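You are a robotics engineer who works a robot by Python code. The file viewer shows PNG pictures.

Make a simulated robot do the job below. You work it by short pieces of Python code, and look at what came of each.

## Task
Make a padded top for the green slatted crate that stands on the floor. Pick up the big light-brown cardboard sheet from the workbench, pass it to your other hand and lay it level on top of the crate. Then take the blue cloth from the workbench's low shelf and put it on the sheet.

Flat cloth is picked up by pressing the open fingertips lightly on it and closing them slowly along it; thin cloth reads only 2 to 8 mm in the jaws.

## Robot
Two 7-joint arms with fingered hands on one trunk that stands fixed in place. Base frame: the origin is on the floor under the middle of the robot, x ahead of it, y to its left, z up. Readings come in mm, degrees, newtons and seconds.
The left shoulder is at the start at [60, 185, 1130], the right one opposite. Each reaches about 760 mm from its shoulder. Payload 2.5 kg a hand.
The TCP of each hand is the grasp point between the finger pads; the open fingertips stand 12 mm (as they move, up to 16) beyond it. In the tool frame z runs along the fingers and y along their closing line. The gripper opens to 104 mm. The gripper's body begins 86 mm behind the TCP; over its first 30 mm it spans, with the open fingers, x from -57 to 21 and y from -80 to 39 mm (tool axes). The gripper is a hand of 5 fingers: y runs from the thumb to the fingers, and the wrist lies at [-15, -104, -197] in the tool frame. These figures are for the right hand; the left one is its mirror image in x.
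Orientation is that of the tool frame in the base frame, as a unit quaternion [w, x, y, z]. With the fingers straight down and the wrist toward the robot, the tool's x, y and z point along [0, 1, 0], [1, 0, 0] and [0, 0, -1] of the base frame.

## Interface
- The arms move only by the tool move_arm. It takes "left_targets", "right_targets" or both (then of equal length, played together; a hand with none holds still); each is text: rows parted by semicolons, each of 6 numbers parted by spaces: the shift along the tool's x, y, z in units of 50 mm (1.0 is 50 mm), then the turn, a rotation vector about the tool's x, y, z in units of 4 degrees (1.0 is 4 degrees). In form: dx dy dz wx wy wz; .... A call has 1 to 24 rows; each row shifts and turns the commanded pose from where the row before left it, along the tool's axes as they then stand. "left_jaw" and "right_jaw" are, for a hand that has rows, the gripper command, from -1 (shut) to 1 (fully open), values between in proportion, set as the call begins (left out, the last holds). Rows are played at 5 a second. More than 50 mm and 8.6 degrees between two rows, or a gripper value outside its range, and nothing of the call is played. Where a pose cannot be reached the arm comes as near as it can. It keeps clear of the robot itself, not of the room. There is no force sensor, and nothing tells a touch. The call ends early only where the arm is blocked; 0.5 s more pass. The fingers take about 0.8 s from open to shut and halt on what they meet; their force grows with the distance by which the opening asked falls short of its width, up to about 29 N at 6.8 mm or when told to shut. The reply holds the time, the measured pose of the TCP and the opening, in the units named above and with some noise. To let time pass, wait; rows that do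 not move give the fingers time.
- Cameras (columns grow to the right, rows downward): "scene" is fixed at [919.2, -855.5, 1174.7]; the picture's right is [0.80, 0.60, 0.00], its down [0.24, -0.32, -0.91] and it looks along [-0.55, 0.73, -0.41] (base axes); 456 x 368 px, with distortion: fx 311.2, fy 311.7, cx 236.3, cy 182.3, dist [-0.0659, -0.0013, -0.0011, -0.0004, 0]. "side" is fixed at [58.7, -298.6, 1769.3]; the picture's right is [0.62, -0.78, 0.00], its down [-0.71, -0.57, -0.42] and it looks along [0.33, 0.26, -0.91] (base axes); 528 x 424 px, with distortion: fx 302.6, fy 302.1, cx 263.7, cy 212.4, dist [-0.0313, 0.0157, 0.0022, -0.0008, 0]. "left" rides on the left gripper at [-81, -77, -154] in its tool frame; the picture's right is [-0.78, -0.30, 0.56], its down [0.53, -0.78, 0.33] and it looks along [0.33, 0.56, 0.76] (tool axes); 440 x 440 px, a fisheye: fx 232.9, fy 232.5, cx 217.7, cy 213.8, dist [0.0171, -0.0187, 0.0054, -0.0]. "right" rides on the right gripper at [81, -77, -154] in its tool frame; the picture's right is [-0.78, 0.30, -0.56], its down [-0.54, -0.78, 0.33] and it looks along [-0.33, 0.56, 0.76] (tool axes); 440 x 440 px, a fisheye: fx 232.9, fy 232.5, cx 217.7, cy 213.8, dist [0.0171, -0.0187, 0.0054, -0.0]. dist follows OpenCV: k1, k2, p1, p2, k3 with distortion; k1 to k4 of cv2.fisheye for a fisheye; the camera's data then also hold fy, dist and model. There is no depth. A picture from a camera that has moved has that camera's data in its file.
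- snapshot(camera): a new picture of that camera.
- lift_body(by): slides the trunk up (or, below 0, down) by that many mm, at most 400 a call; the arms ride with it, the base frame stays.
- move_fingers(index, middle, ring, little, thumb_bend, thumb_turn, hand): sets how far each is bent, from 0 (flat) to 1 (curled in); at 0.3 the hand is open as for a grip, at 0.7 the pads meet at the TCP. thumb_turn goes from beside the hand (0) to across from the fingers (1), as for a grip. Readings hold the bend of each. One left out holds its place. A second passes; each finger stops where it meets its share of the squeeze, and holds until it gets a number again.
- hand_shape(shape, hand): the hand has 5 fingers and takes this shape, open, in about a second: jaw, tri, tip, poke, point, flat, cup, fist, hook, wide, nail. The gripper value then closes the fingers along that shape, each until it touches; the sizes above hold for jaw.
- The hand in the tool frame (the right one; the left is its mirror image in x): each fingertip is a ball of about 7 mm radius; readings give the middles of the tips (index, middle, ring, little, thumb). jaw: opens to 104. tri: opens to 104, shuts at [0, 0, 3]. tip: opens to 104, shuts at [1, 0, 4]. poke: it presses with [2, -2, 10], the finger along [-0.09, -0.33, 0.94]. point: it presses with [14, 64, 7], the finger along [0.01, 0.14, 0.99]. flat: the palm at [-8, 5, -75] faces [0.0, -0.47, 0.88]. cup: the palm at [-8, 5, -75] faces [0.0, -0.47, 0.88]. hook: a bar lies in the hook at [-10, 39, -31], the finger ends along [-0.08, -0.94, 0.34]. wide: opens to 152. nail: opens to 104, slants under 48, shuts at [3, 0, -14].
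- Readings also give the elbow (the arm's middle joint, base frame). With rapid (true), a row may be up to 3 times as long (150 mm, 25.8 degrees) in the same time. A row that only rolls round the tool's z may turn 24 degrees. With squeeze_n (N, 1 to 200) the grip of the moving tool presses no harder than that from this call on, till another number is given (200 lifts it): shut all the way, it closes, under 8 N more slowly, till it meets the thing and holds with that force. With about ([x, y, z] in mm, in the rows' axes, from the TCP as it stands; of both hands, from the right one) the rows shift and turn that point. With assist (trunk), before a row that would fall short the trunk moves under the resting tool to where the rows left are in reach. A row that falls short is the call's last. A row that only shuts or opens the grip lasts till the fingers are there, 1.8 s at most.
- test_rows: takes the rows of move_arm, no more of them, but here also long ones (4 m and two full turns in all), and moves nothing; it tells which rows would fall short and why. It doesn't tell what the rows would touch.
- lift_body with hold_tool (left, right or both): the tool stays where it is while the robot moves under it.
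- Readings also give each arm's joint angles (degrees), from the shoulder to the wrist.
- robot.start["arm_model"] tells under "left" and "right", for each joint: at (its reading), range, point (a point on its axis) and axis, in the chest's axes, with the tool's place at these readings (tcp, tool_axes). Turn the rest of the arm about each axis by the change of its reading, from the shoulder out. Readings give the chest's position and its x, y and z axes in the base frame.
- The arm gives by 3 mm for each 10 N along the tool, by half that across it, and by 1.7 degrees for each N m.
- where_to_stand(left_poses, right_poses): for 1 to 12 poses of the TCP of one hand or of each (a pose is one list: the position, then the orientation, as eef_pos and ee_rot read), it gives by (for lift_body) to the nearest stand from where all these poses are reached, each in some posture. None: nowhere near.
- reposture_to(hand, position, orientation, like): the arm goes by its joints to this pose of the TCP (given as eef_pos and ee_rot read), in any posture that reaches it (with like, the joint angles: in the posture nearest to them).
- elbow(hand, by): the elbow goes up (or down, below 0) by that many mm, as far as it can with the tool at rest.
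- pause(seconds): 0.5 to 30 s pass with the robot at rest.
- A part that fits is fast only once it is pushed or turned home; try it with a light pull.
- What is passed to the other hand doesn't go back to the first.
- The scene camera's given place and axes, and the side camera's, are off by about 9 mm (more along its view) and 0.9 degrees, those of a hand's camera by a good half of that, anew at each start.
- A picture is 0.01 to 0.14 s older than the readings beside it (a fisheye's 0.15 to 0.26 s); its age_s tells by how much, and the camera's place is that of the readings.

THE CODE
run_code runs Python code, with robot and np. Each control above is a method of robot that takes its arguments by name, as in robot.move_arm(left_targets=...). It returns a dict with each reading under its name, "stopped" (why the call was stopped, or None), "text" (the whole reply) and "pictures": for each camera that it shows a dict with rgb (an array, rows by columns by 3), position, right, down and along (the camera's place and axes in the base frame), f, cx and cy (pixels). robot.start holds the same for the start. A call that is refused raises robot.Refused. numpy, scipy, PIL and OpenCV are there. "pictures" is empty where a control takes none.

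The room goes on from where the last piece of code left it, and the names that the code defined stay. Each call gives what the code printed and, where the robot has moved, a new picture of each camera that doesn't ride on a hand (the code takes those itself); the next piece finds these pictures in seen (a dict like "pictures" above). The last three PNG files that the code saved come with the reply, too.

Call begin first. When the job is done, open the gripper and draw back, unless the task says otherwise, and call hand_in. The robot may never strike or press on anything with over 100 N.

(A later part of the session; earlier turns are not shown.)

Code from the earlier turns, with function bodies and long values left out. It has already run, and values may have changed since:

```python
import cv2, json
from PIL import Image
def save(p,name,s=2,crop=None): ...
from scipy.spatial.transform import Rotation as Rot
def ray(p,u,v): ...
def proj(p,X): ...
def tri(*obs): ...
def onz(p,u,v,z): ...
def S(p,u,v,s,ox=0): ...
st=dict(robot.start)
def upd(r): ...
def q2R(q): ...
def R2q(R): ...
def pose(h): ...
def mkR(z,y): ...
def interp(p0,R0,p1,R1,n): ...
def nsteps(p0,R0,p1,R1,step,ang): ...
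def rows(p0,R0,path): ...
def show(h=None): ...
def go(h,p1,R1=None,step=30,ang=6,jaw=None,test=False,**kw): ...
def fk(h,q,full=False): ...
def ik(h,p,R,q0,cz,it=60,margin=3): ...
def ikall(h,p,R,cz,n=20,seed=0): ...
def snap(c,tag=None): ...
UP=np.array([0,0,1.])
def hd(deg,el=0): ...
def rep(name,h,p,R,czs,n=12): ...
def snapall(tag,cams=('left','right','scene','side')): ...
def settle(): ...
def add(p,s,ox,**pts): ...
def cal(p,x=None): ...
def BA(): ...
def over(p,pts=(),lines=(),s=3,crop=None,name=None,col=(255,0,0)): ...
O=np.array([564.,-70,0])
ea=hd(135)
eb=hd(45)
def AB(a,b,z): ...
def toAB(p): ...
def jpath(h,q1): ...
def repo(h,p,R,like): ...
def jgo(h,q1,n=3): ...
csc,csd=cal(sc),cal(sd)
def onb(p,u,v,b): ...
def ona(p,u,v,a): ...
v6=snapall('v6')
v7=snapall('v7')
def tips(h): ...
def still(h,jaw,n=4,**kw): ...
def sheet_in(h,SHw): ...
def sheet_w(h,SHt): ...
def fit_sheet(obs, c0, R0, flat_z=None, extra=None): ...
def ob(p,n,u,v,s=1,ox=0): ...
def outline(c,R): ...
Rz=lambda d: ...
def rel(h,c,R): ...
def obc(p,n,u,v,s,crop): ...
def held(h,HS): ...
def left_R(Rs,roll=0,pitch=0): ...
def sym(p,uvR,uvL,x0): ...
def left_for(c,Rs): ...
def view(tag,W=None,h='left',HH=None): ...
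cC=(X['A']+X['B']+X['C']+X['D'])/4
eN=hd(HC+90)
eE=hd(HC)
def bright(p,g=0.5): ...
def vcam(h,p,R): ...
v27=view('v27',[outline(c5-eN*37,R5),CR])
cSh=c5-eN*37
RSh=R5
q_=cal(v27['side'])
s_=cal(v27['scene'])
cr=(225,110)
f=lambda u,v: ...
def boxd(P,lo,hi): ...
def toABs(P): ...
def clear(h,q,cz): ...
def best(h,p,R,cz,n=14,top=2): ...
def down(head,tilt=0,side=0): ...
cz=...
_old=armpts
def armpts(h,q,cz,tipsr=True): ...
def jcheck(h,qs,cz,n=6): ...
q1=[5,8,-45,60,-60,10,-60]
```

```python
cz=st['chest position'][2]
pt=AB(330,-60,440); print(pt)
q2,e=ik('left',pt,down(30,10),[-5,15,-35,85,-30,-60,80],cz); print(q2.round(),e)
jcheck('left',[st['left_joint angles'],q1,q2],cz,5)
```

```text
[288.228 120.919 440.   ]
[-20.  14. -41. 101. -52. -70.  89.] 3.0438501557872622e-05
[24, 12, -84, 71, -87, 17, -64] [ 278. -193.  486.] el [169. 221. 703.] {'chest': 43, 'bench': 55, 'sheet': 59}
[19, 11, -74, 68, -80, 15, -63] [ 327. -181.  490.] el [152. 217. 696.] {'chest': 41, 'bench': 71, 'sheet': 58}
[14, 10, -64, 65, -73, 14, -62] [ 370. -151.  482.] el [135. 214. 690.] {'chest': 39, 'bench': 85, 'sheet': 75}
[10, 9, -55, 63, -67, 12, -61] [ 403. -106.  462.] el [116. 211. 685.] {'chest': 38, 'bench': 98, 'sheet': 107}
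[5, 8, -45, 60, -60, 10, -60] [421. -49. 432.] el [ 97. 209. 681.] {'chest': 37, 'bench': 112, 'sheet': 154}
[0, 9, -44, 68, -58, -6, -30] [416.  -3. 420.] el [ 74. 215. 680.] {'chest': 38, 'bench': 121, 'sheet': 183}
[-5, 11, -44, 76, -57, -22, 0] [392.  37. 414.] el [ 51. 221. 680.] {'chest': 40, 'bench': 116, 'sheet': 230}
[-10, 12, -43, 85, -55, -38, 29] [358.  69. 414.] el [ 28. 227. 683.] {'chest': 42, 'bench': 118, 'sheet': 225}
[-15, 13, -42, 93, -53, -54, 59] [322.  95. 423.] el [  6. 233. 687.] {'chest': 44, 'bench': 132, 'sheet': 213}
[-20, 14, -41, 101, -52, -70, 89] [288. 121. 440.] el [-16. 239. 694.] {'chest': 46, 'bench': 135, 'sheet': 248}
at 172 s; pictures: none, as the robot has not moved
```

```python
upd(robot.lift_body(by=60))
ok=jgo('left',q1,3)
if ok: ok=jgo('left',q2,3)
still('left',1,5,squeeze_n=200); show(); print(clear('left',st['left_joint angles'],st['chest position'][2]))
CL=[AB(566,158,246),AB(241,157,246),AB(235,476,246),AB(562,484,246),AB(566,158,246)]
v28=view('v28',[outline(cSh,RSh),CL])
```

```text
0.3333333333333333 [ 21.  11. -78.  69. -83.  16. -63.] [21.0, 11.1, -78.1, 68.8, -81.8, 15.6, -63.5]
0.6666666666666666 [ 13.  10. -61.  64. -71.  13. -61.] [13.4, 9.8, -62.2, 64.3, -68.7, 12.7, -63.3]
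1.0 [  5.   8. -45.  60. -60.  10. -60.] [5.1, 8.3, -45.4, 59.9, -58.3, 10.2, -61.1]
0.3333333333333333 [ -3.  10. -44.  74. -56. -16. -11.] [-4.1, 9.5, -42.2, 73.5, -56.1, -15.0, -12.7]
0.6666666666666666 [-12.  12. -43.  87. -54. -43.  39.] [-12.8, 11.0, -40.4, 87.1, -54.6, -41.0, 37.5]
1.0 [-20.  14. -41. 101. -52. -70.  89.] [-21.7, 12.4, -39.0, 101.0, -53.2, -67.4, 87.8]
left p [287.2 120.  499.5] z [ 0.15  0.09 -0.98] y [0.85 0.5  0.17] w 96.6 q [-21.6, 12.4, -39.0, 101.0, -53.2, -67.4, 87.6] el [-23.0, 231.0, 756.3]
right p [ 441.  -402.1  923.9] z [ 0. -0. -1.] y [ 0.34 -0.94  0.  ] w 103.7 q [95.0, 67.6, -72.6, 100.4, 55.7, -115.2, 87.7] el [180.0, -424.6, 1025.1]
chest [-0.9, -0.2, 1007.6] t 187.8
{'chest': 43, 'bench': 141, 'sheet': 275}
at 188 s; pictures: scene, side, a.png, b.png
```

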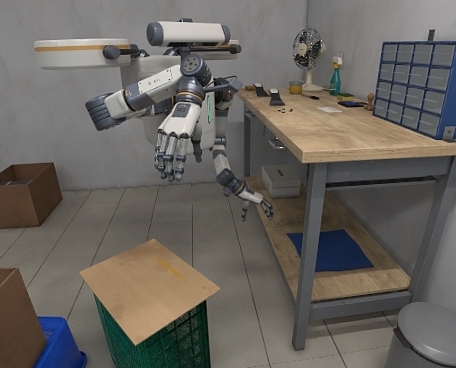

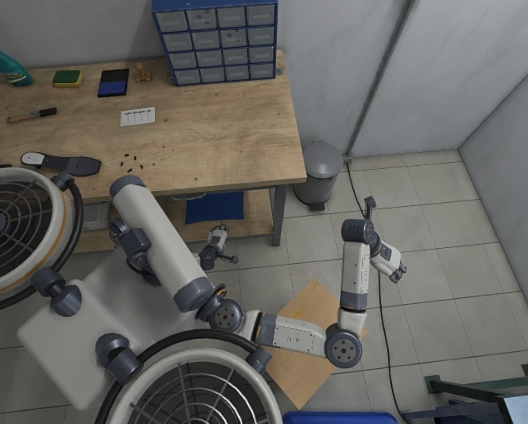

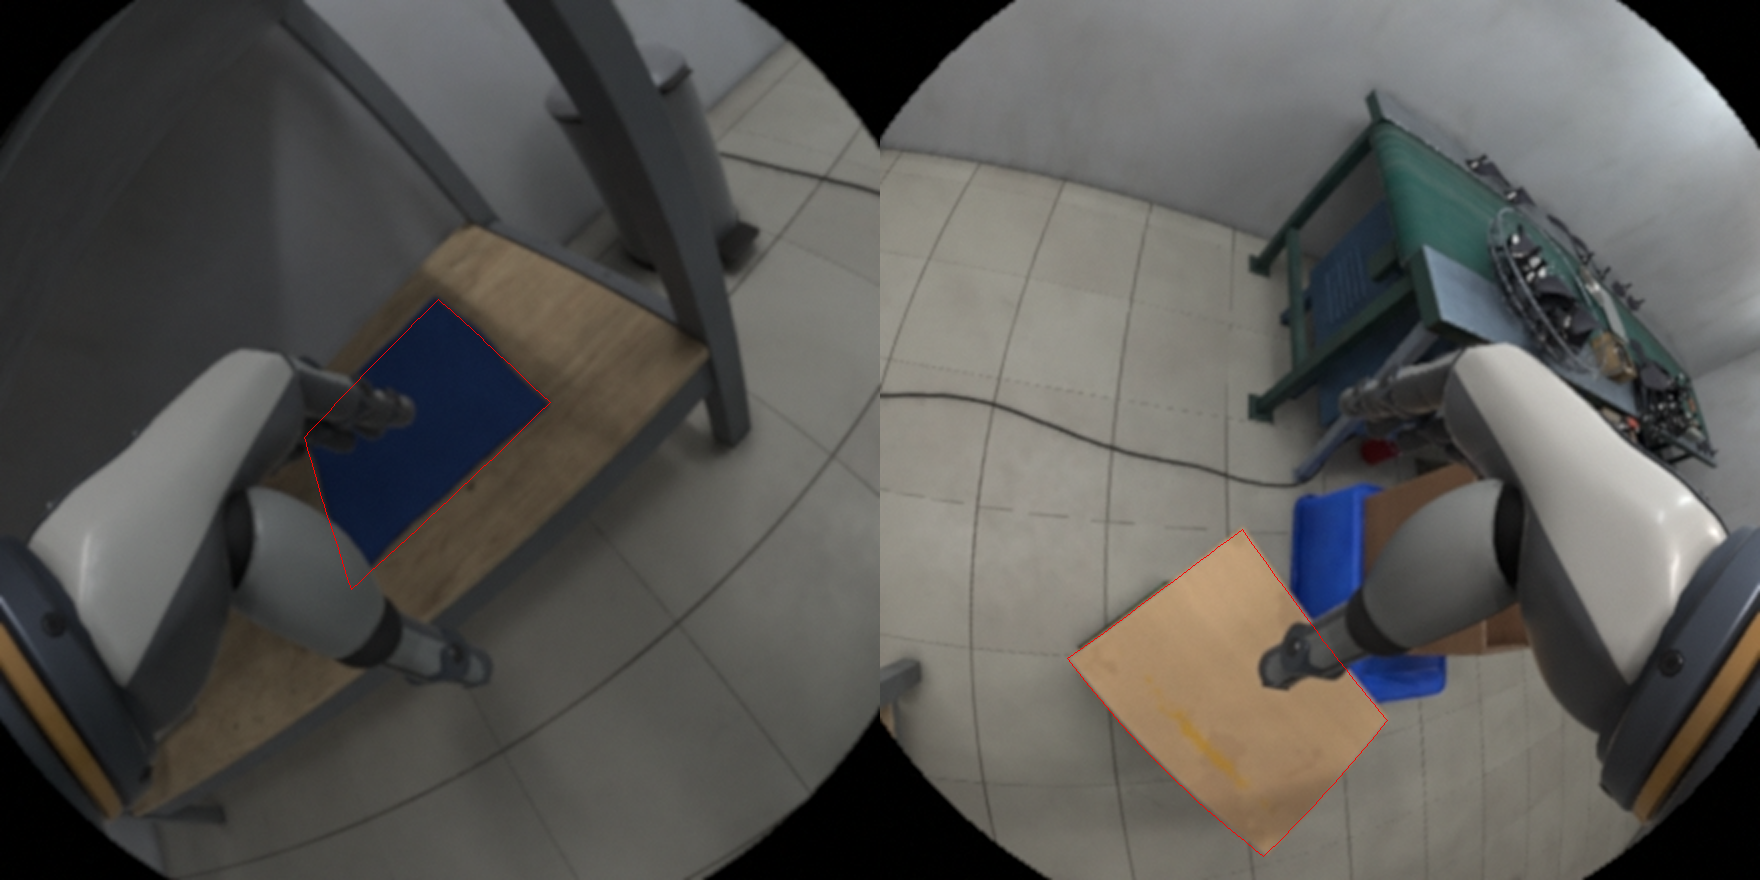

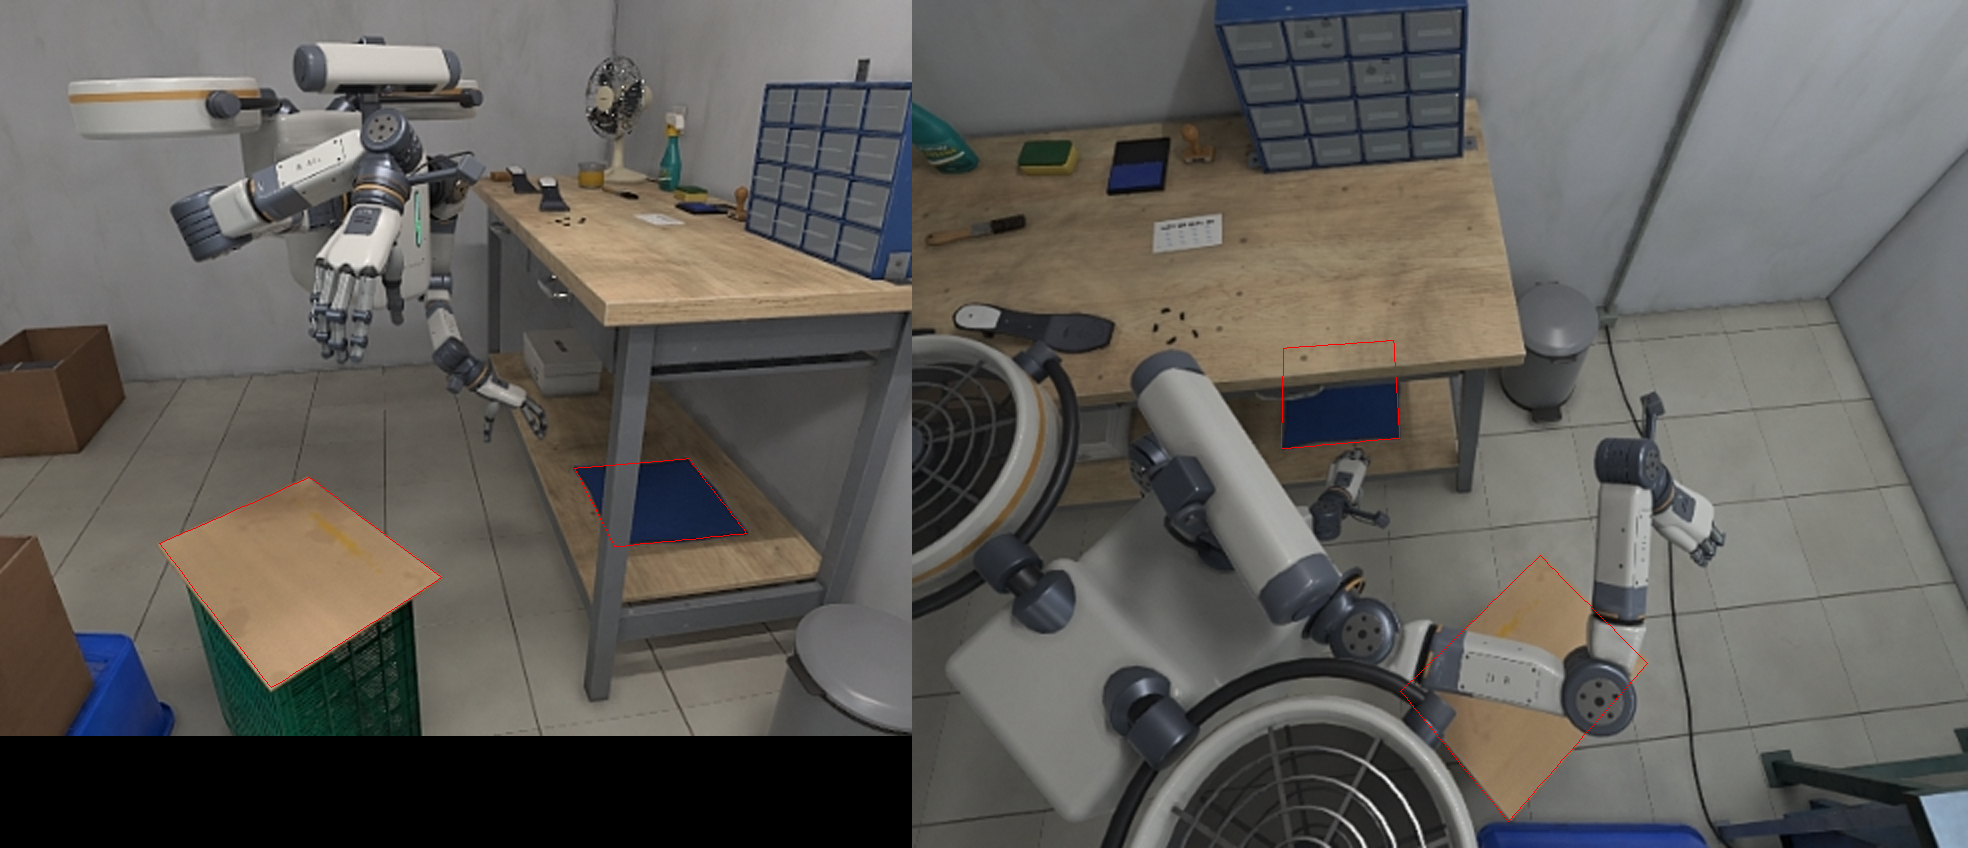

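```python
def clr(h): return clear(h,st[h+'_joint angles'],st['chest position'][2])
def ggo(h,p1,R1=None,chunk=45,cang=14,step=15,ang=4,lim=18,**kw):
    p0,R0=pose(h); p1=np.array(p1,float); R1=R0 if R1 is None else R1
    n=nsteps(p0,R0,p1,R1,chunk,cang)
    for p,R in interp(p0,R0,p1,R1,n):
        r=go(h,p,R,step=step,ang=ang,**kw); c=clr(h)
        if r['stopped'] or 'out of reach' in r['text'] or min(c['bench'],c['sheet'])<lim:
            print('HALT',h,c,[l for l in r['text'].split('\n') if 'reach' in l]); return False
    print(h,'AB',toAB(pose(h)[0]),'el',toAB(st[h+'_elbow']),st[h+'_joint angles'],c); return True
def go(h,p1,R1=None,step=30,ang=6,jaw=None,test=False,**kw):
    p0,R0=pose(h); p1=np.array(p1,float); R1=R0 if R1 is None else R1
    n=nsteps(p0,R0,p1,R1,step,ang); rs=rows(p0,R0,interp(p0,R0,p1,R1,n))
    if test:
        n=min(n,24); rs=rows(p0,R0,interp(p0,R0,p1,R1,n))
        r=robot.test_rows(**{h+'_targets':'; '.join(rs)}); print(r['text'].split('\n'+h+' fingertips')[0]); return r
    for i in range(0,len(rs),24):
        a={h+'_targets':'; '.join(rs[i:i+24])}; a.update(kw)
        if jaw is not None: a[h+'_jaw']=jaw
        r=upd(robot.move_arm(**a))
        if r['stopped']: print('STOPPED',r['stopped']); break
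        if 'out of reach' in r['text']: print([l for l in r['text'].split('\n') if 'reach' in l]); break
    p,R=pose(h); e=np.linalg.norm(p-p1); ea_=np.degrees(Rot.from_matrix(R.T@R1).magnitude())
    if e>5 or ea_>1.5: print('ERR',round(e,1),round(ea_,1))
    return r
upd(robot.lift_body(by=-150)); print(clr('left'),clr('right'))
ok=ggo('left',AB(400,110,330),down(45,0))
show()
```

```text
{'chest': 44, 'bench': 133, 'sheet': 229} {'chest': 105, 'bench': 221, 'sheet': 305}
left AB [400.5 108.5 329.4] el [ 632.6 -112.7  615.6] [-9.8, 25.6, -18.1, 92.1, -16.3, -61.6, 77.2] {'chest': 63, 'bench': 86, 'sheet': 422}
left p [357.5 289.9 329.4] z [ 0.  0. -1.] y [0.71 0.7  0.  ] w 96.6 q [-9.8, 25.6, -18.1, 92.1, -16.3, -61.6, 77.2] el [37.0, 297.6, 615.6]
right p [ 439.8 -400.9  775. ] z [ 0. -0. -1.] y [ 0.34 -0.94  0.  ] w 103.7 q [95.0, 67.7, -72.8, 100.6, 55.8, -115.2, 87.9] el [178.3, -426.1, 875.6]
chest [0.8, -1.5, 858.5] t 197.8
at 198 s; pictures: scene, side
```

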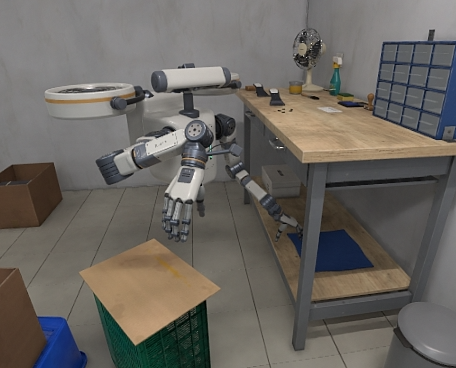

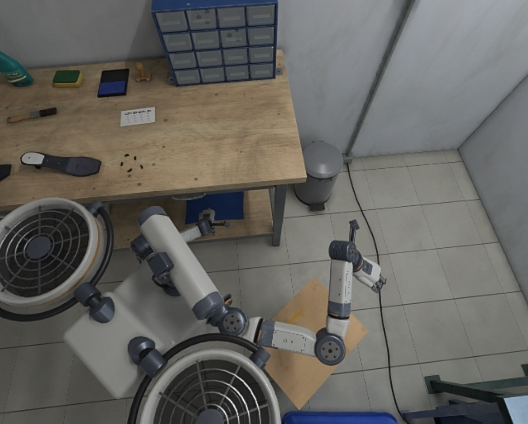

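```python
r=upd(robot.lift_body(by=-55,hold_tool='left')); print(r['stopped'],clr('left'),clr('right'))
ok=ggo('left',AB(400,190,320),down(45,0))
settle(); v29=view('v29',[CL,[AB(0,0,900),AB(1400,0,900)]]); show()
```

```text
None {'chest': 68, 'bench': 87, 'sheet': 421} {'chest': 105, 'bench': 220, 'sheet': 251}
left AB [400.7 190.1 318.9] el [621.6 -66.4 571. ] [-0.1, 31.8, -14.1, 88.4, -3.2, -63.1, 67.5] {'chest': 71, 'bench': 77, 'sheet': 478}
left p [414.8 347.8 318.8] z [-0.  0. -1.] y [ 0.7   0.71 -0.  ] w 96.6 q [-0.2, 31.8, -14.2, 88.4, -3.2, -63.2, 67.5] el [77.5, 322.6, 571.0]
right p [ 439.8 -401.2  718.9] z [ 0. -0. -1.] y [ 0.34 -0.94  0.  ] w 103.7 q [94.6, 67.8, -72.8, 100.8, 55.7, -114.9, 88.2] el [180.8, -425.6, 820.6]
chest [-0.3, 0.2, 806.4] t 204.2
at 205 s; pictures: scene, side, a.png, b.png
```

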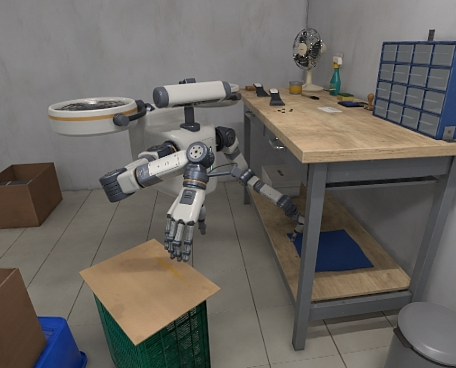

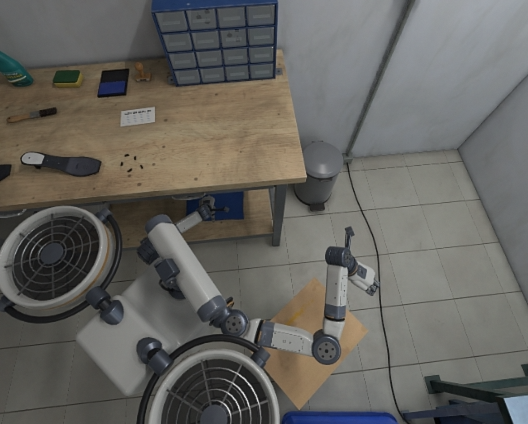

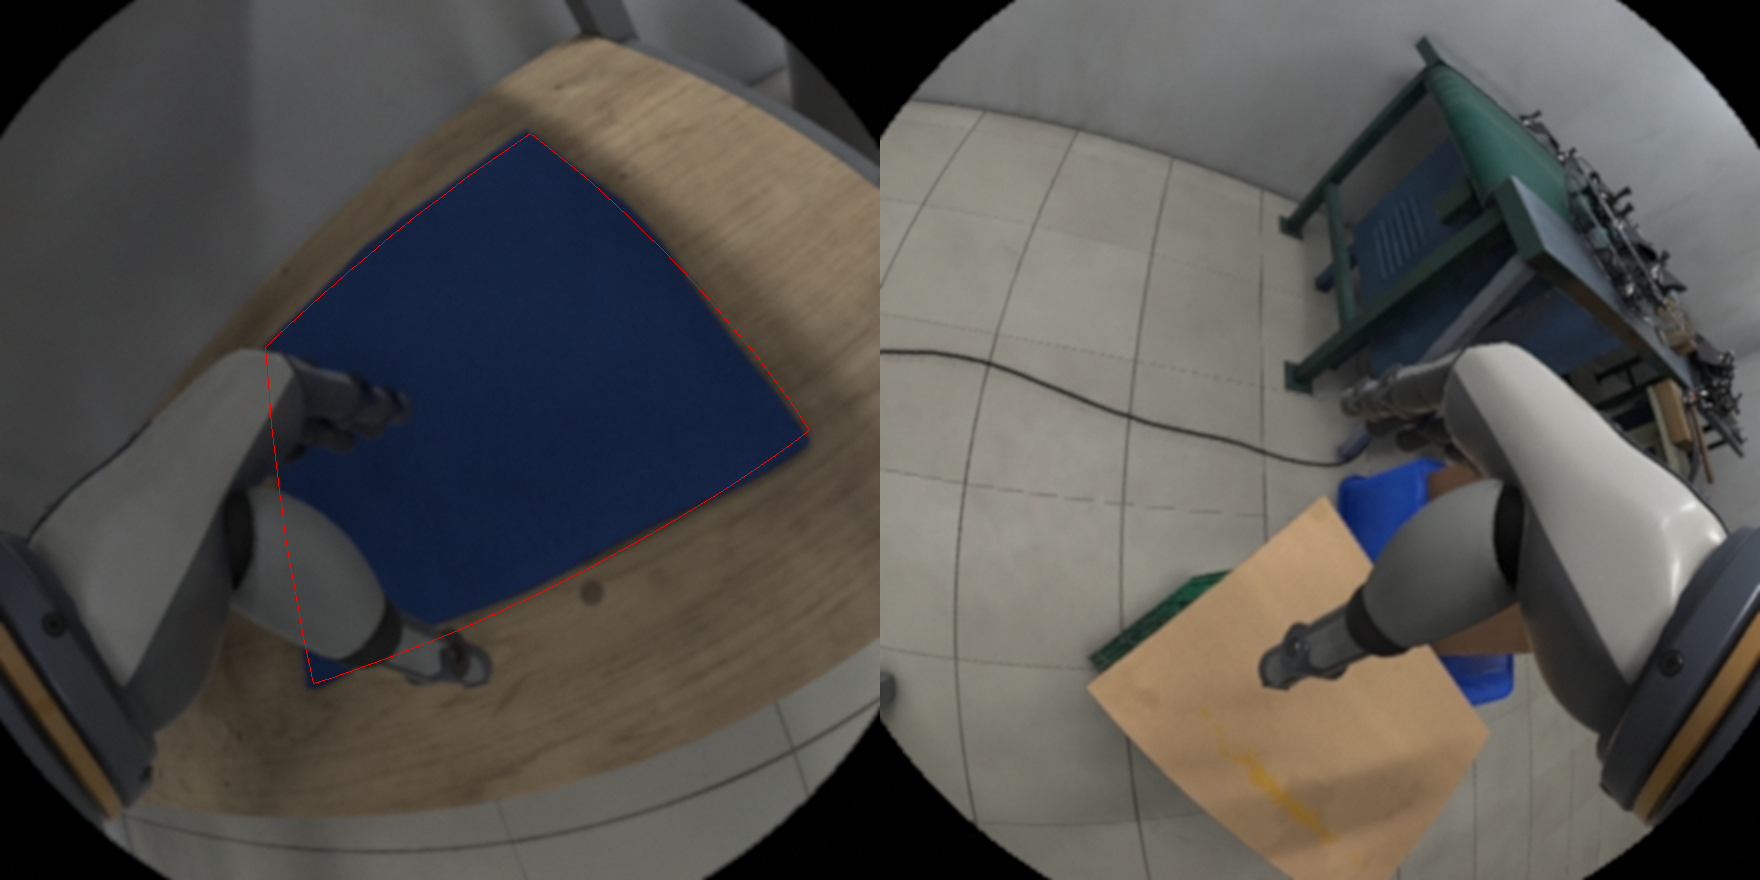

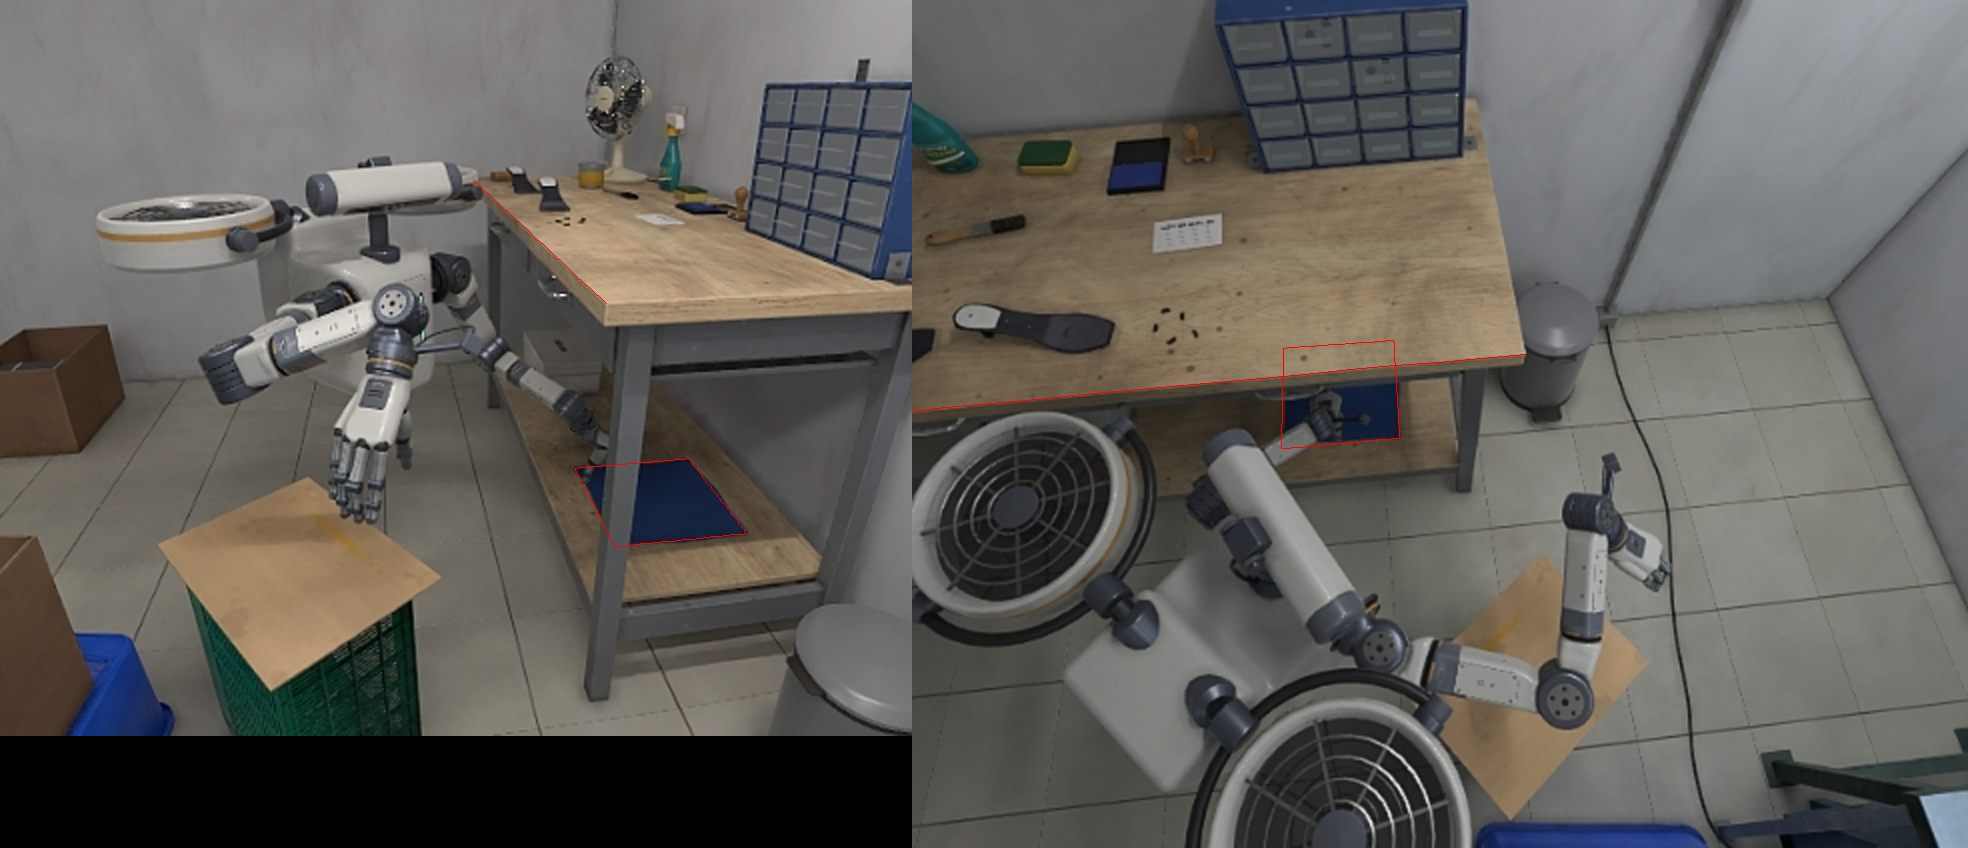

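```python
a28,a29=cal(v28['left']),cal(v29['left'])
for n,o_ in dict(NR=[S(a28,551,402,2),S(a29,811,439,2),S(csd,731,657,3)],FR=[S(a28,437,298,2),S(a29,529,131,2),S(csc,1120,800,3)],NL=[S(a29,308,687,2),S(csc,862,702,3),S(csd,556,672,3)],knot=[S(a28,470,486,2),S(a29,592,593,2),(csc,*obc(None,0,358,733,5,(225,110))[2:])]).items():
    P,e=tri(*o_); print(n,toAB(P),e)
print([toAB(onz(a29,*S(None,u,v,2)[1:],246)) for u,v in((440,622),(520,590),(600,553),(700,503))])
still('left',0.35,5); print(st['left_width'],st['left_fingertips'])
Rd=down(45,0); ggo('left',AB(402,215,280),Rd,step=8); settle(); print([toAB(t) for t in tips('left')])
```

```text
NR [241.3 154.2 247.3] [1.6, 2.3, 1.2]
FR [234.5 476.5 247.3] [1.3, 0.6, 1.7]
NL [560.3 155.8 252.5] [3.1, 2.9, 0.7]
knot [367.3 146.8 247.1] [1.9, 2.0, 1.6]
[array([453.3, 165.5, 246. ]), array([402.3, 163.1, 246. ]), array([357.3, 161.1, 246. ]), array([304.6, 157.8, 246. ])]
73.6 [[-5.6, 41.6, 3.3], [10.8, 42.7, 4.2], [27.1, 42.6, 0.0], [42.5, 45.0, -13.0], [0.1, -43.2, 2.2]]
left AB [402.1 214.  281.4] el [594.3 -54.5 573.1] [6.0, 29.2, -15.8, 72.0, -4.0, -52.3, 66.2] {'chest': 68, 'bench': 37, 'sheet': 475}
[array([396.5, 255.7, 278.2]), array([412.9, 256.8, 277.4]), array([429.2, 256.8, 281.6]), array([444.5, 259.3, 294.7]), array([402.4, 170.9, 279.5])]
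at 211 s; pictures: scene, side
```

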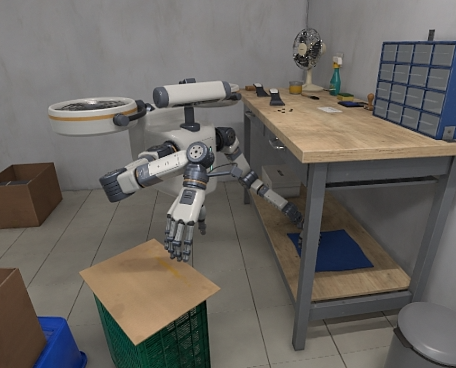

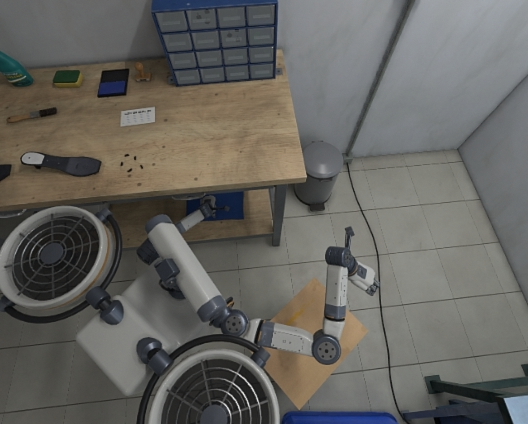

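```python
def stepw(h,d,n=1,**kw):
    p,R=pose(h); v=R.T@np.array(d,float)/50/n
    a={h+'_targets':'; '.join(['%.4f %.4f %.4f 0 0 0'%tuple(v)]*n)}; a.update(kw)
    r=upd(robot.move_arm(**a))
    if r['stopped']: print('STOPPED',r['stopped'])
    return r
z0=pose('left')[0][2]; cmd=z0
stepw('left',[0,0,-(z0-267)],4); cmd=267
for k in range(6):
    p,R=pose('left'); print(round(cmd,1),toAB(p),R[:,2].round(3),st['left_width'],np.array(st['left_fingertips'])[[0,1,4]].ravel(),tips('left')[[0,1,4],2].round(1))
    if p[2]-cmd>3 or k==5: break
    stepw('left',[0,0,-2.2]); cmd-=2.2
s=snap('left'); save(bright(s,0.7),'a.png',2)
```

```text
267 [403.3 215.7 265.5] [-0.004  0.002 -1.   ] 73.6 [ -5.6  41.6   3.3  10.8  42.7   4.2   0.1 -43.2   2.2] [262.1 261.3 263.4]
264.8 [402.6 214.6 262.4] [-0.004  0.002 -1.   ] 73.4 [ -5.6  41.6   3.3  10.8  42.7   4.2   0.1 -43.2   2.2] [259.  258.2 260.3]
262.6 [403.5 215.2 260.6] [ 0.001  0.002 -1.   ] 39.9 [ -6.2  27.8   4.6  10.7  25.7   3.6  -0.6 -27.4   3.3] [256.  257.1 257.2]
260.4 [402.9 215.4 260.2] [ 0.002  0.004 -1.   ] 39.7 [ -5.8  27.6   3.9  10.7  25.7   3.6  -0.6 -27.4   3.3] [256.4 256.7 256.8]
258.2 [402.8 216.  259.8] [ 0.005  0.007 -1.   ] 39.7 [ -5.8  27.6   3.9  10.7  25.7   3.6  -1.2 -28.4   3.1] [256.1 256.4 256.5]
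256.0 [402.2 217.1 259.2] [ 0.005  0.007 -1.   ] 39.9 [ -4.5  25.5   4.2  10.9  25.3   2.8   0.4 -27.7   3.2] [255.2 256.6 255.8]
at 215 s; pictures: scene, side, a.png
```

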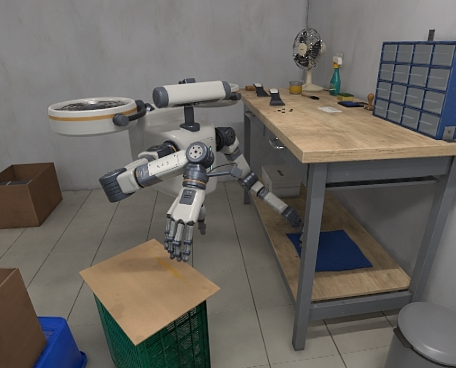

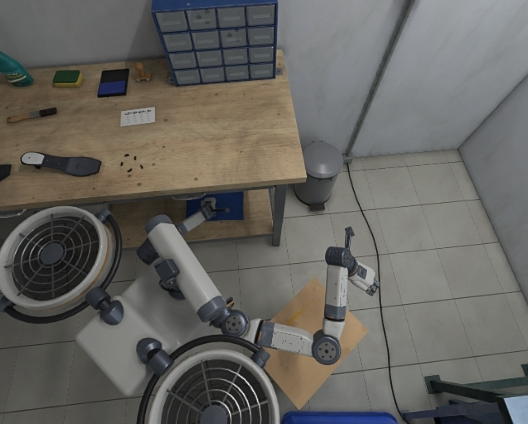

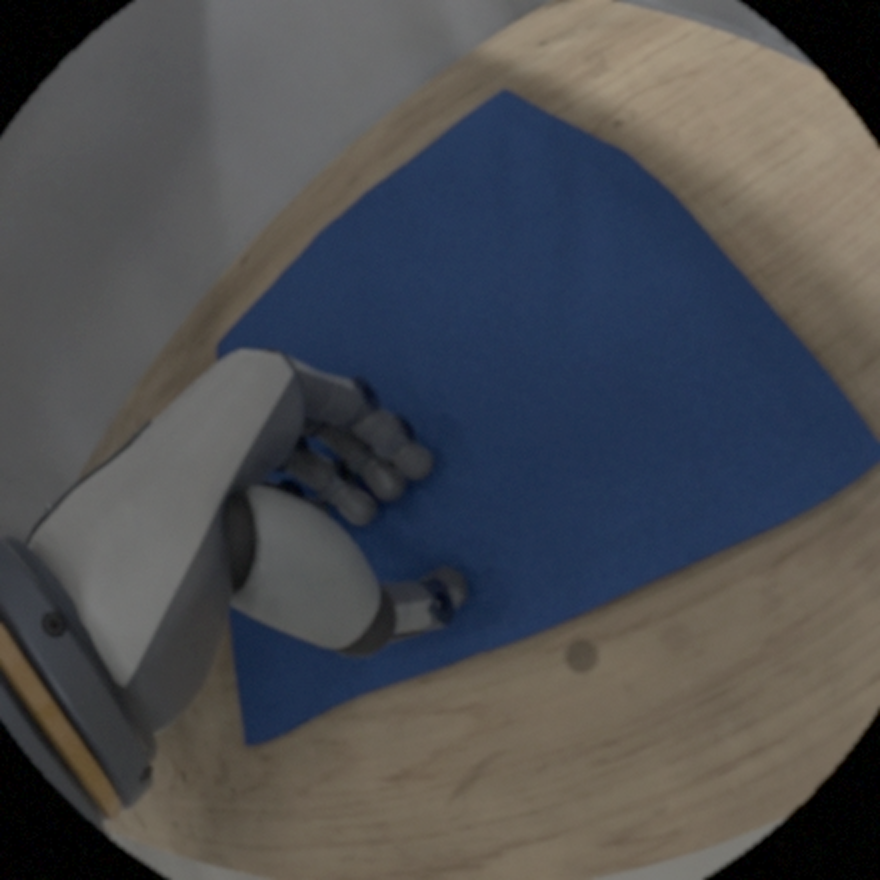

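```python
def blue(p):
    im=p['rgb'].astype(float); r,g,b=im[...,0],im[...,1],im[...,2]
    return ((b>1.5*r+4)&(b>1.2*g)).astype(np.uint8)
def topview(p,z,org,ex,ey,xr,yr,res=1.0):
    xs=np.arange(xr[0],xr[1],res); ys=np.arange(yr[1],yr[0],-res); Xg,Yg=np.meshgrid(xs,ys)
    P=org+Xg.reshape(-1,1)*ex+Yg.reshape(-1,1)*ey; P[:,2]=z
    uv=proj(cal(p),P).astype(np.float32).reshape(*Xg.shape,2)
    im=cv2.remap(p['rgb'],uv[...,0],uv[...,1],cv2.INTER_CUBIC)
    return im,xs,ys
def shelfview(p,z=249,g=0.6):
    im,xs,ys=topview(bright(p,g),z,O,-ea,eb,(-680,-130),(0,520),0.8)
    im=im.copy()
    for a in range(150,680,50):
        u=int((-a+680)/.8); cv2.line(im,(u,0),(u,im.shape[0]),(255,255,0) if a%100==0 else (140,140,60),1); cv2.putText(im,str(a),(u+2,12),0,.4,(255,255,255),1)
    for b in range(50,520,50):
        v=int((520-b)/.8); cv2.line(im,(0,v),(im.shape[1],v),(255,255,0) if b%100==0 else (140,140,60),1); cv2.putText(im,str(b),(2,v-2),0,.4,(255,255,255),1)
    return im
s0=s
stepw('left',[0,0,3]); print(toAB(pose('left')[0]),st['left_width'])
stepw('left',-eb*30,6); settle(); print(toAB(pose('left')[0]),st['left_width'],st['left_fingertips'])
s=snap('left'); Image.fromarray(np.hstack([shelfview(s0),shelfview(s)])).save('a.png'); save(bright(s,.7),'b.png',2)
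```

```text
[402.1 216.7 259.6] 39.8
[403.1 186.6 259.5] 39.8 [[-5.5, 27.8, 3.5], [11.1, 26.1, 4.2], [26.7, 19.7, 0.0], [41.8, 22.8, -12.5], [-1.9, -26.9, 2.8]]
at 218 s; pictures: scene, side, a.png, b.png
```

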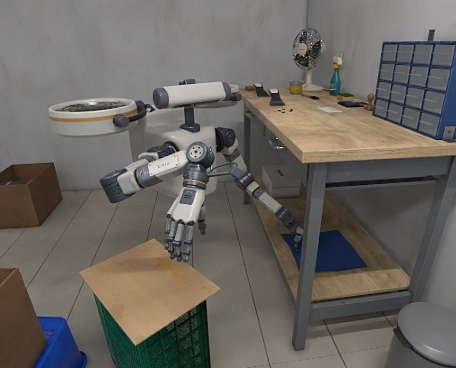

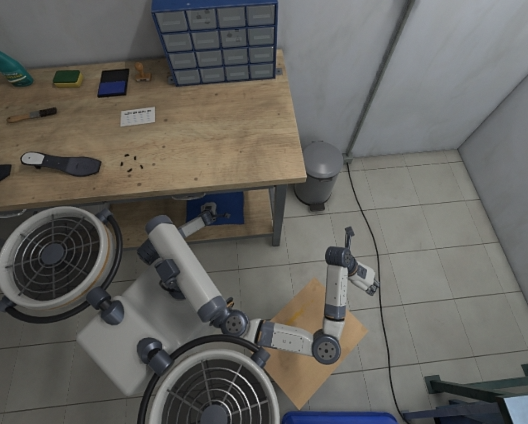

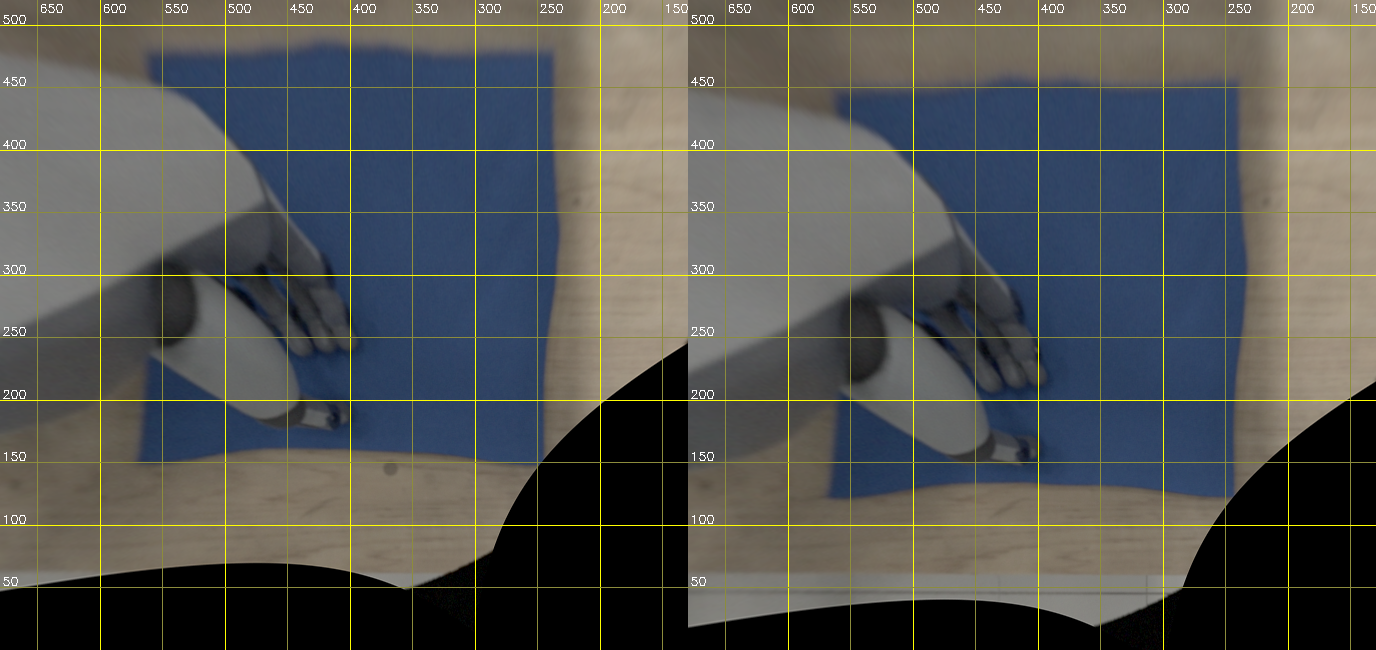

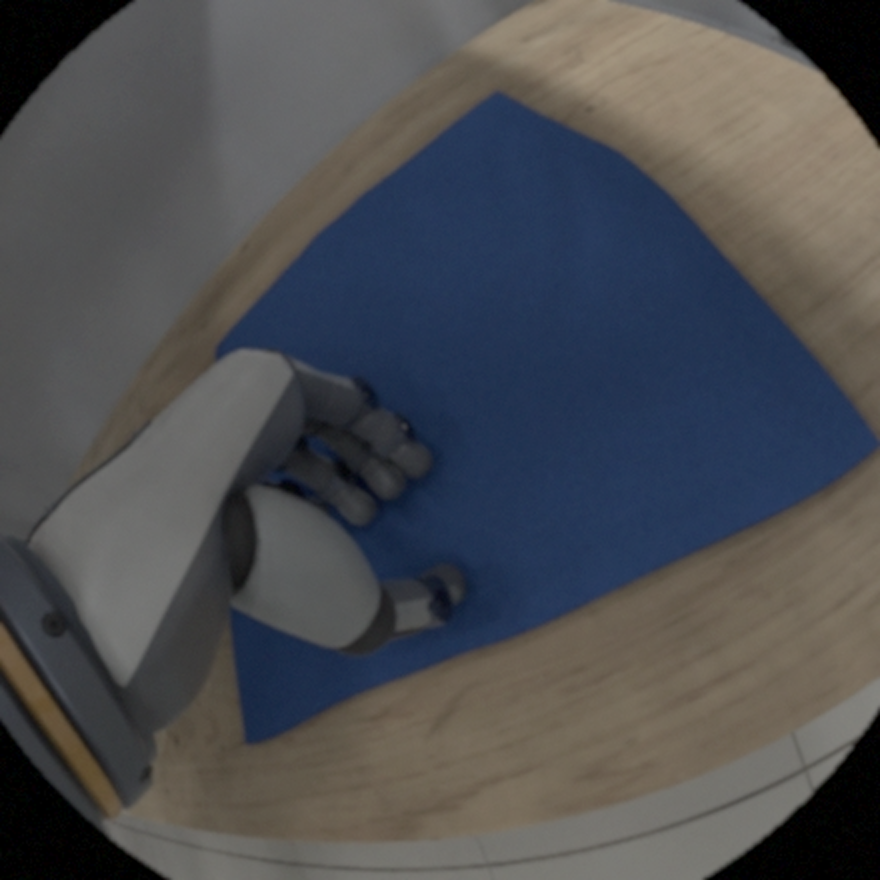

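```python
for k in range(2):
    stepw('left',-eb*27-ea*28,8); print(toAB(pose('left')[0]),st['left_width'],clr('left'))
settle(); s=snap('left')
stepw('left',[0,0,45],6); still('left',1,5); settle(); s2=snap('left'); show('left'); print(clr('left'))
Image.fromarray(np.hstack([shelfview(s),shelfview(s2)])).save('a.png')
```

```text
[376.  160.1 259.9] 39.8 {'chest': 59, 'bench': 16, 'sheet': 448}
[346.9 132.4 260. ] 39.8 {'chest': 53, 'bench': 16, 'sheet': 409}
left p [411.6 269.  304. ] z [ 0.  0. -1.] y [0.71 0.7  0.  ] w 95.9 q [0.4, 21.2, -19.0, 89.7, -14.8, -68.5, 71.3] el [83.0, 278.5, 545.9]
chest [-1.5, 0.6, 803.0] t 230.9
{'chest': 57, 'bench': 59, 'sheet': 406}
at 231 s; pictures: scene, side, a.png
```

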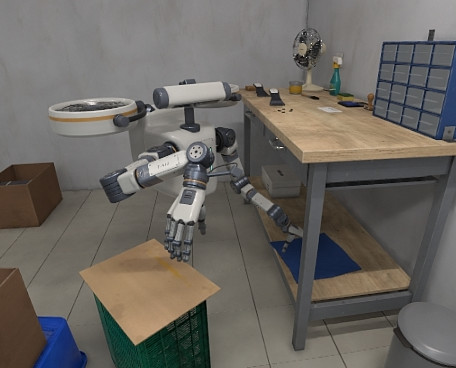

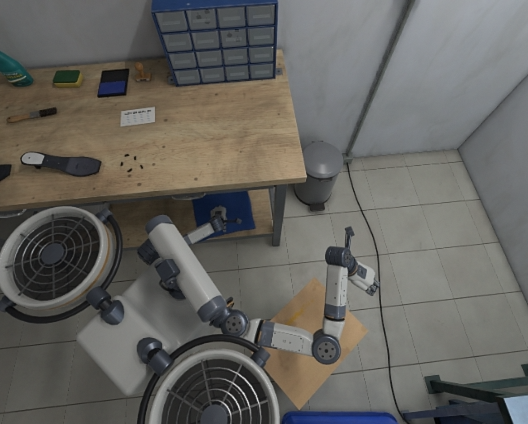

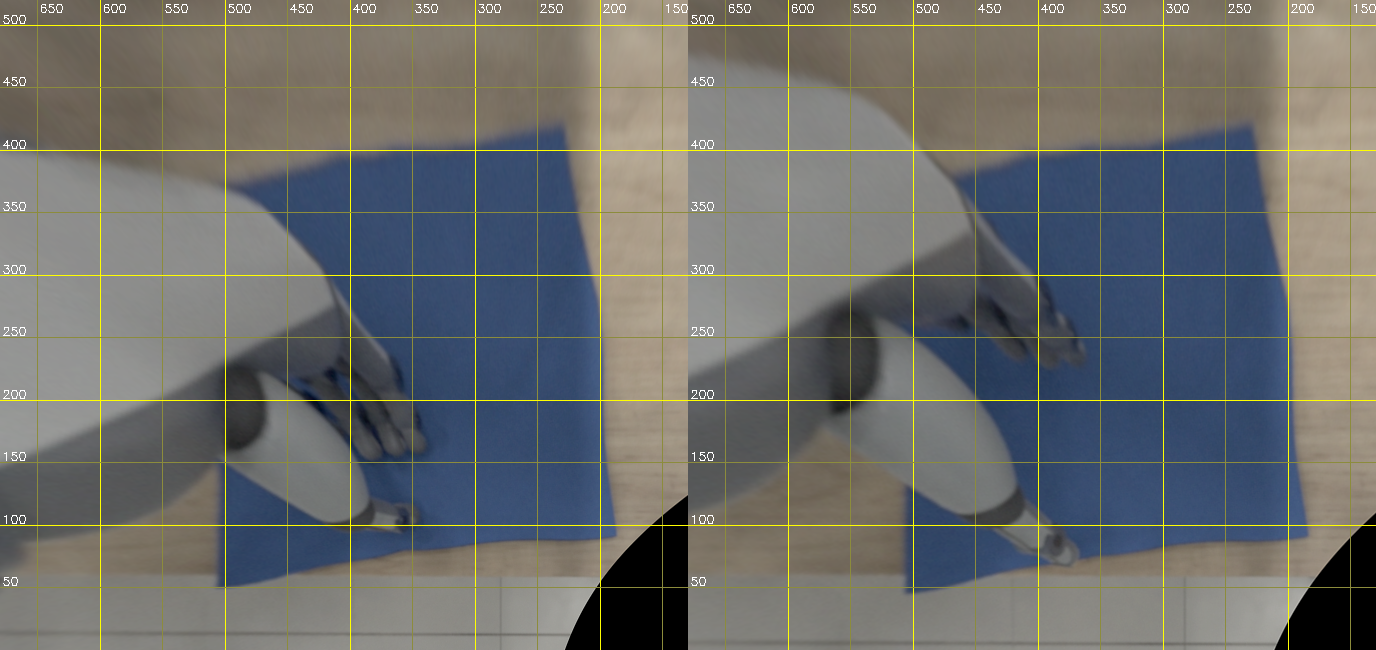

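```python
for a_,b_ in ((356,151),(300,140),(290,125)):
    for cz in (610,650):
        print(a_,b_); best('right',AB(a_,b_,260),down(55),cz,top=1)
        
    print(robot.where_to_stand(right_poses=[list(map(float,AB(a_,b_,258)))+R2q(down(55))])['text'])
print('lay'); 
for cz in (950,1050,1150):
    best('right',cSh+eN*110+[0,0,14],down(-97),cz,top=1); best('right',cSh-eN*140+[0,0,300],down(-97),cz,top=1)
```

```text
356 151
    right 610 none
356 151
    right 650 none
by: None
300 140
    right cz 610 mar 5 [63, -18, -84, 48, -128, 47, -164] el [284. -82. 498.] {'chest': 20, 'bench': 17, 'sheet': 85}
300 140
    right 650 none
by: None
290 125
    right cz 610 mar 10 [62, -13, -84, 56, -130, 49, -162] el [ 290. -105.  492.] {'chest': 27, 'bench': 17, 'sheet': 78}
290 125
    right cz 650 mar 7 [61, -16, -92, 48, -126, 40, -162] el [283. -93. 527.] {'chest': 23, 'bench': 17, 'sheet': 108}
by: None
lay
    right cz 950 mar 5 [13, 56, -70, 119, -159, 106, -17] el [ 104. -398.  789.] {'chest': 94, 'bench': 324, 'sheet': 15}
    right cz 950 mar 18 [68, 128, -74, 126, 63, -86, 101] el [ -77. -411. 1011.] {'chest': 97, 'bench': 474, 'sheet': 302}
    right cz 1050 mar 3 [52, 37, -133, 93, 42, -75, -169] el [ 229. -334.  899.] {'chest': 81, 'bench': 324, 'sheet': 15}
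    right cz 1050 mar 20 [94, 123, -110, 124, 42, -85, 105] el [ -73. -421. 1035.] {'chest': 100, 'bench': 474, 'sheet': 302}
    right cz 1150 mar 3 [37, -20, 136, 55, -37, 17, -3] el [ 206. -107.  935.] {'chest': 15, 'bench': 237, 'sheet': 15}
    right cz 1150 mar 20 [71, 4, 119, 113, 144, 43, 138] el [ 310. -221. 1052.] {'chest': 59, 'bench': 279, 'sheet': 302}
at 234 s; pictures: scene, side
```

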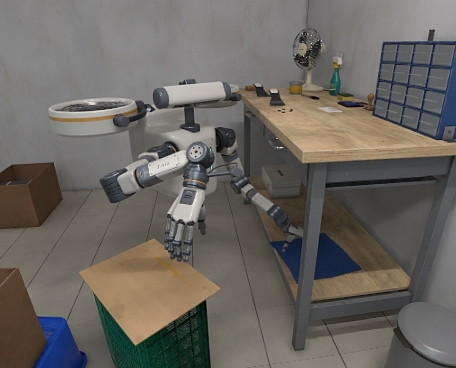

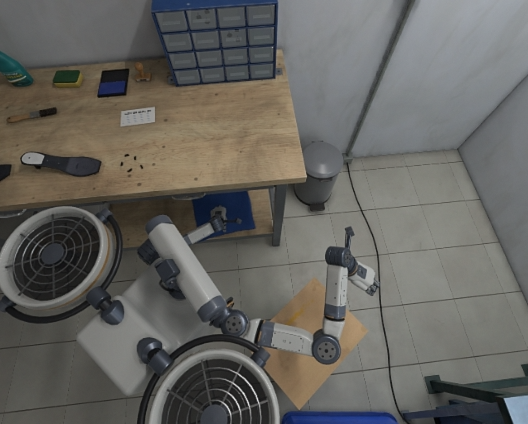

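```python
go('right',[480,-130,650],down(20,15),test=True)
ok=ggo('right',[480,-130,650],down(20,15),step=20,ang=5,chunk=70,cang=22); show('right')
if ok:
    for k in range(2):
        r=upd(robot.lift_body(by=-65,hold_tool='left')); print(r['stopped'],st['chest position'],clr('left'),clr('right'))
        if r['stopped']: break
show()
```

```text
every row is in reach
right AB [  17.6 -100.5  649.5] el [  10.  -494.6  784.5] [82.5, 61.6, -78.5, 124.3, 51.5, -59.5, 51.3] {'chest': 102, 'bench': 101, 'sheet': 210}
right p [ 480.5 -128.6  649.5] z [ 0.24  0.08 -0.97] y [0.91 0.33 0.25] w 103.7 q [82.5, 61.6, -78.5, 124.3, 51.5, -59.5, 51.3] el [207.2, -412.6, 784.5]
chest [-0.2, 0.3, 801.5] t 242.9
None [-1.6, 0.4, 738.4] {'chest': 61, 'bench': 58, 'sheet': 406} {'chest': 102, 'bench': 103, 'sheet': 159}
None [1.4, 0.2, 674.3] {'chest': 64, 'bench': 60, 'sheet': 406} {'chest': 102, 'bench': 103, 'sheet': 120}
left p [411.7 267.2 304.3] z [ 0.  0. -1.] y [0.71 0.7  0.  ] w 95.9 q [3.4, 26.1, -14.3, 115.0, -6.5, -93.6, 61.9] el [92.4, 298.9, 430.3]
right p [ 481.1 -130.1  520. ] z [ 0.24  0.08 -0.97] y [0.91 0.33 0.26] w 103.7 q [81.7, 61.8, -78.4, 124.4, 50.7, -59.1, 51.5] el [202.4, -414.2, 653.9]
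chest [1.4, 0.2, 674.3] t 246.4
at 246 s; pictures: scene, side
```

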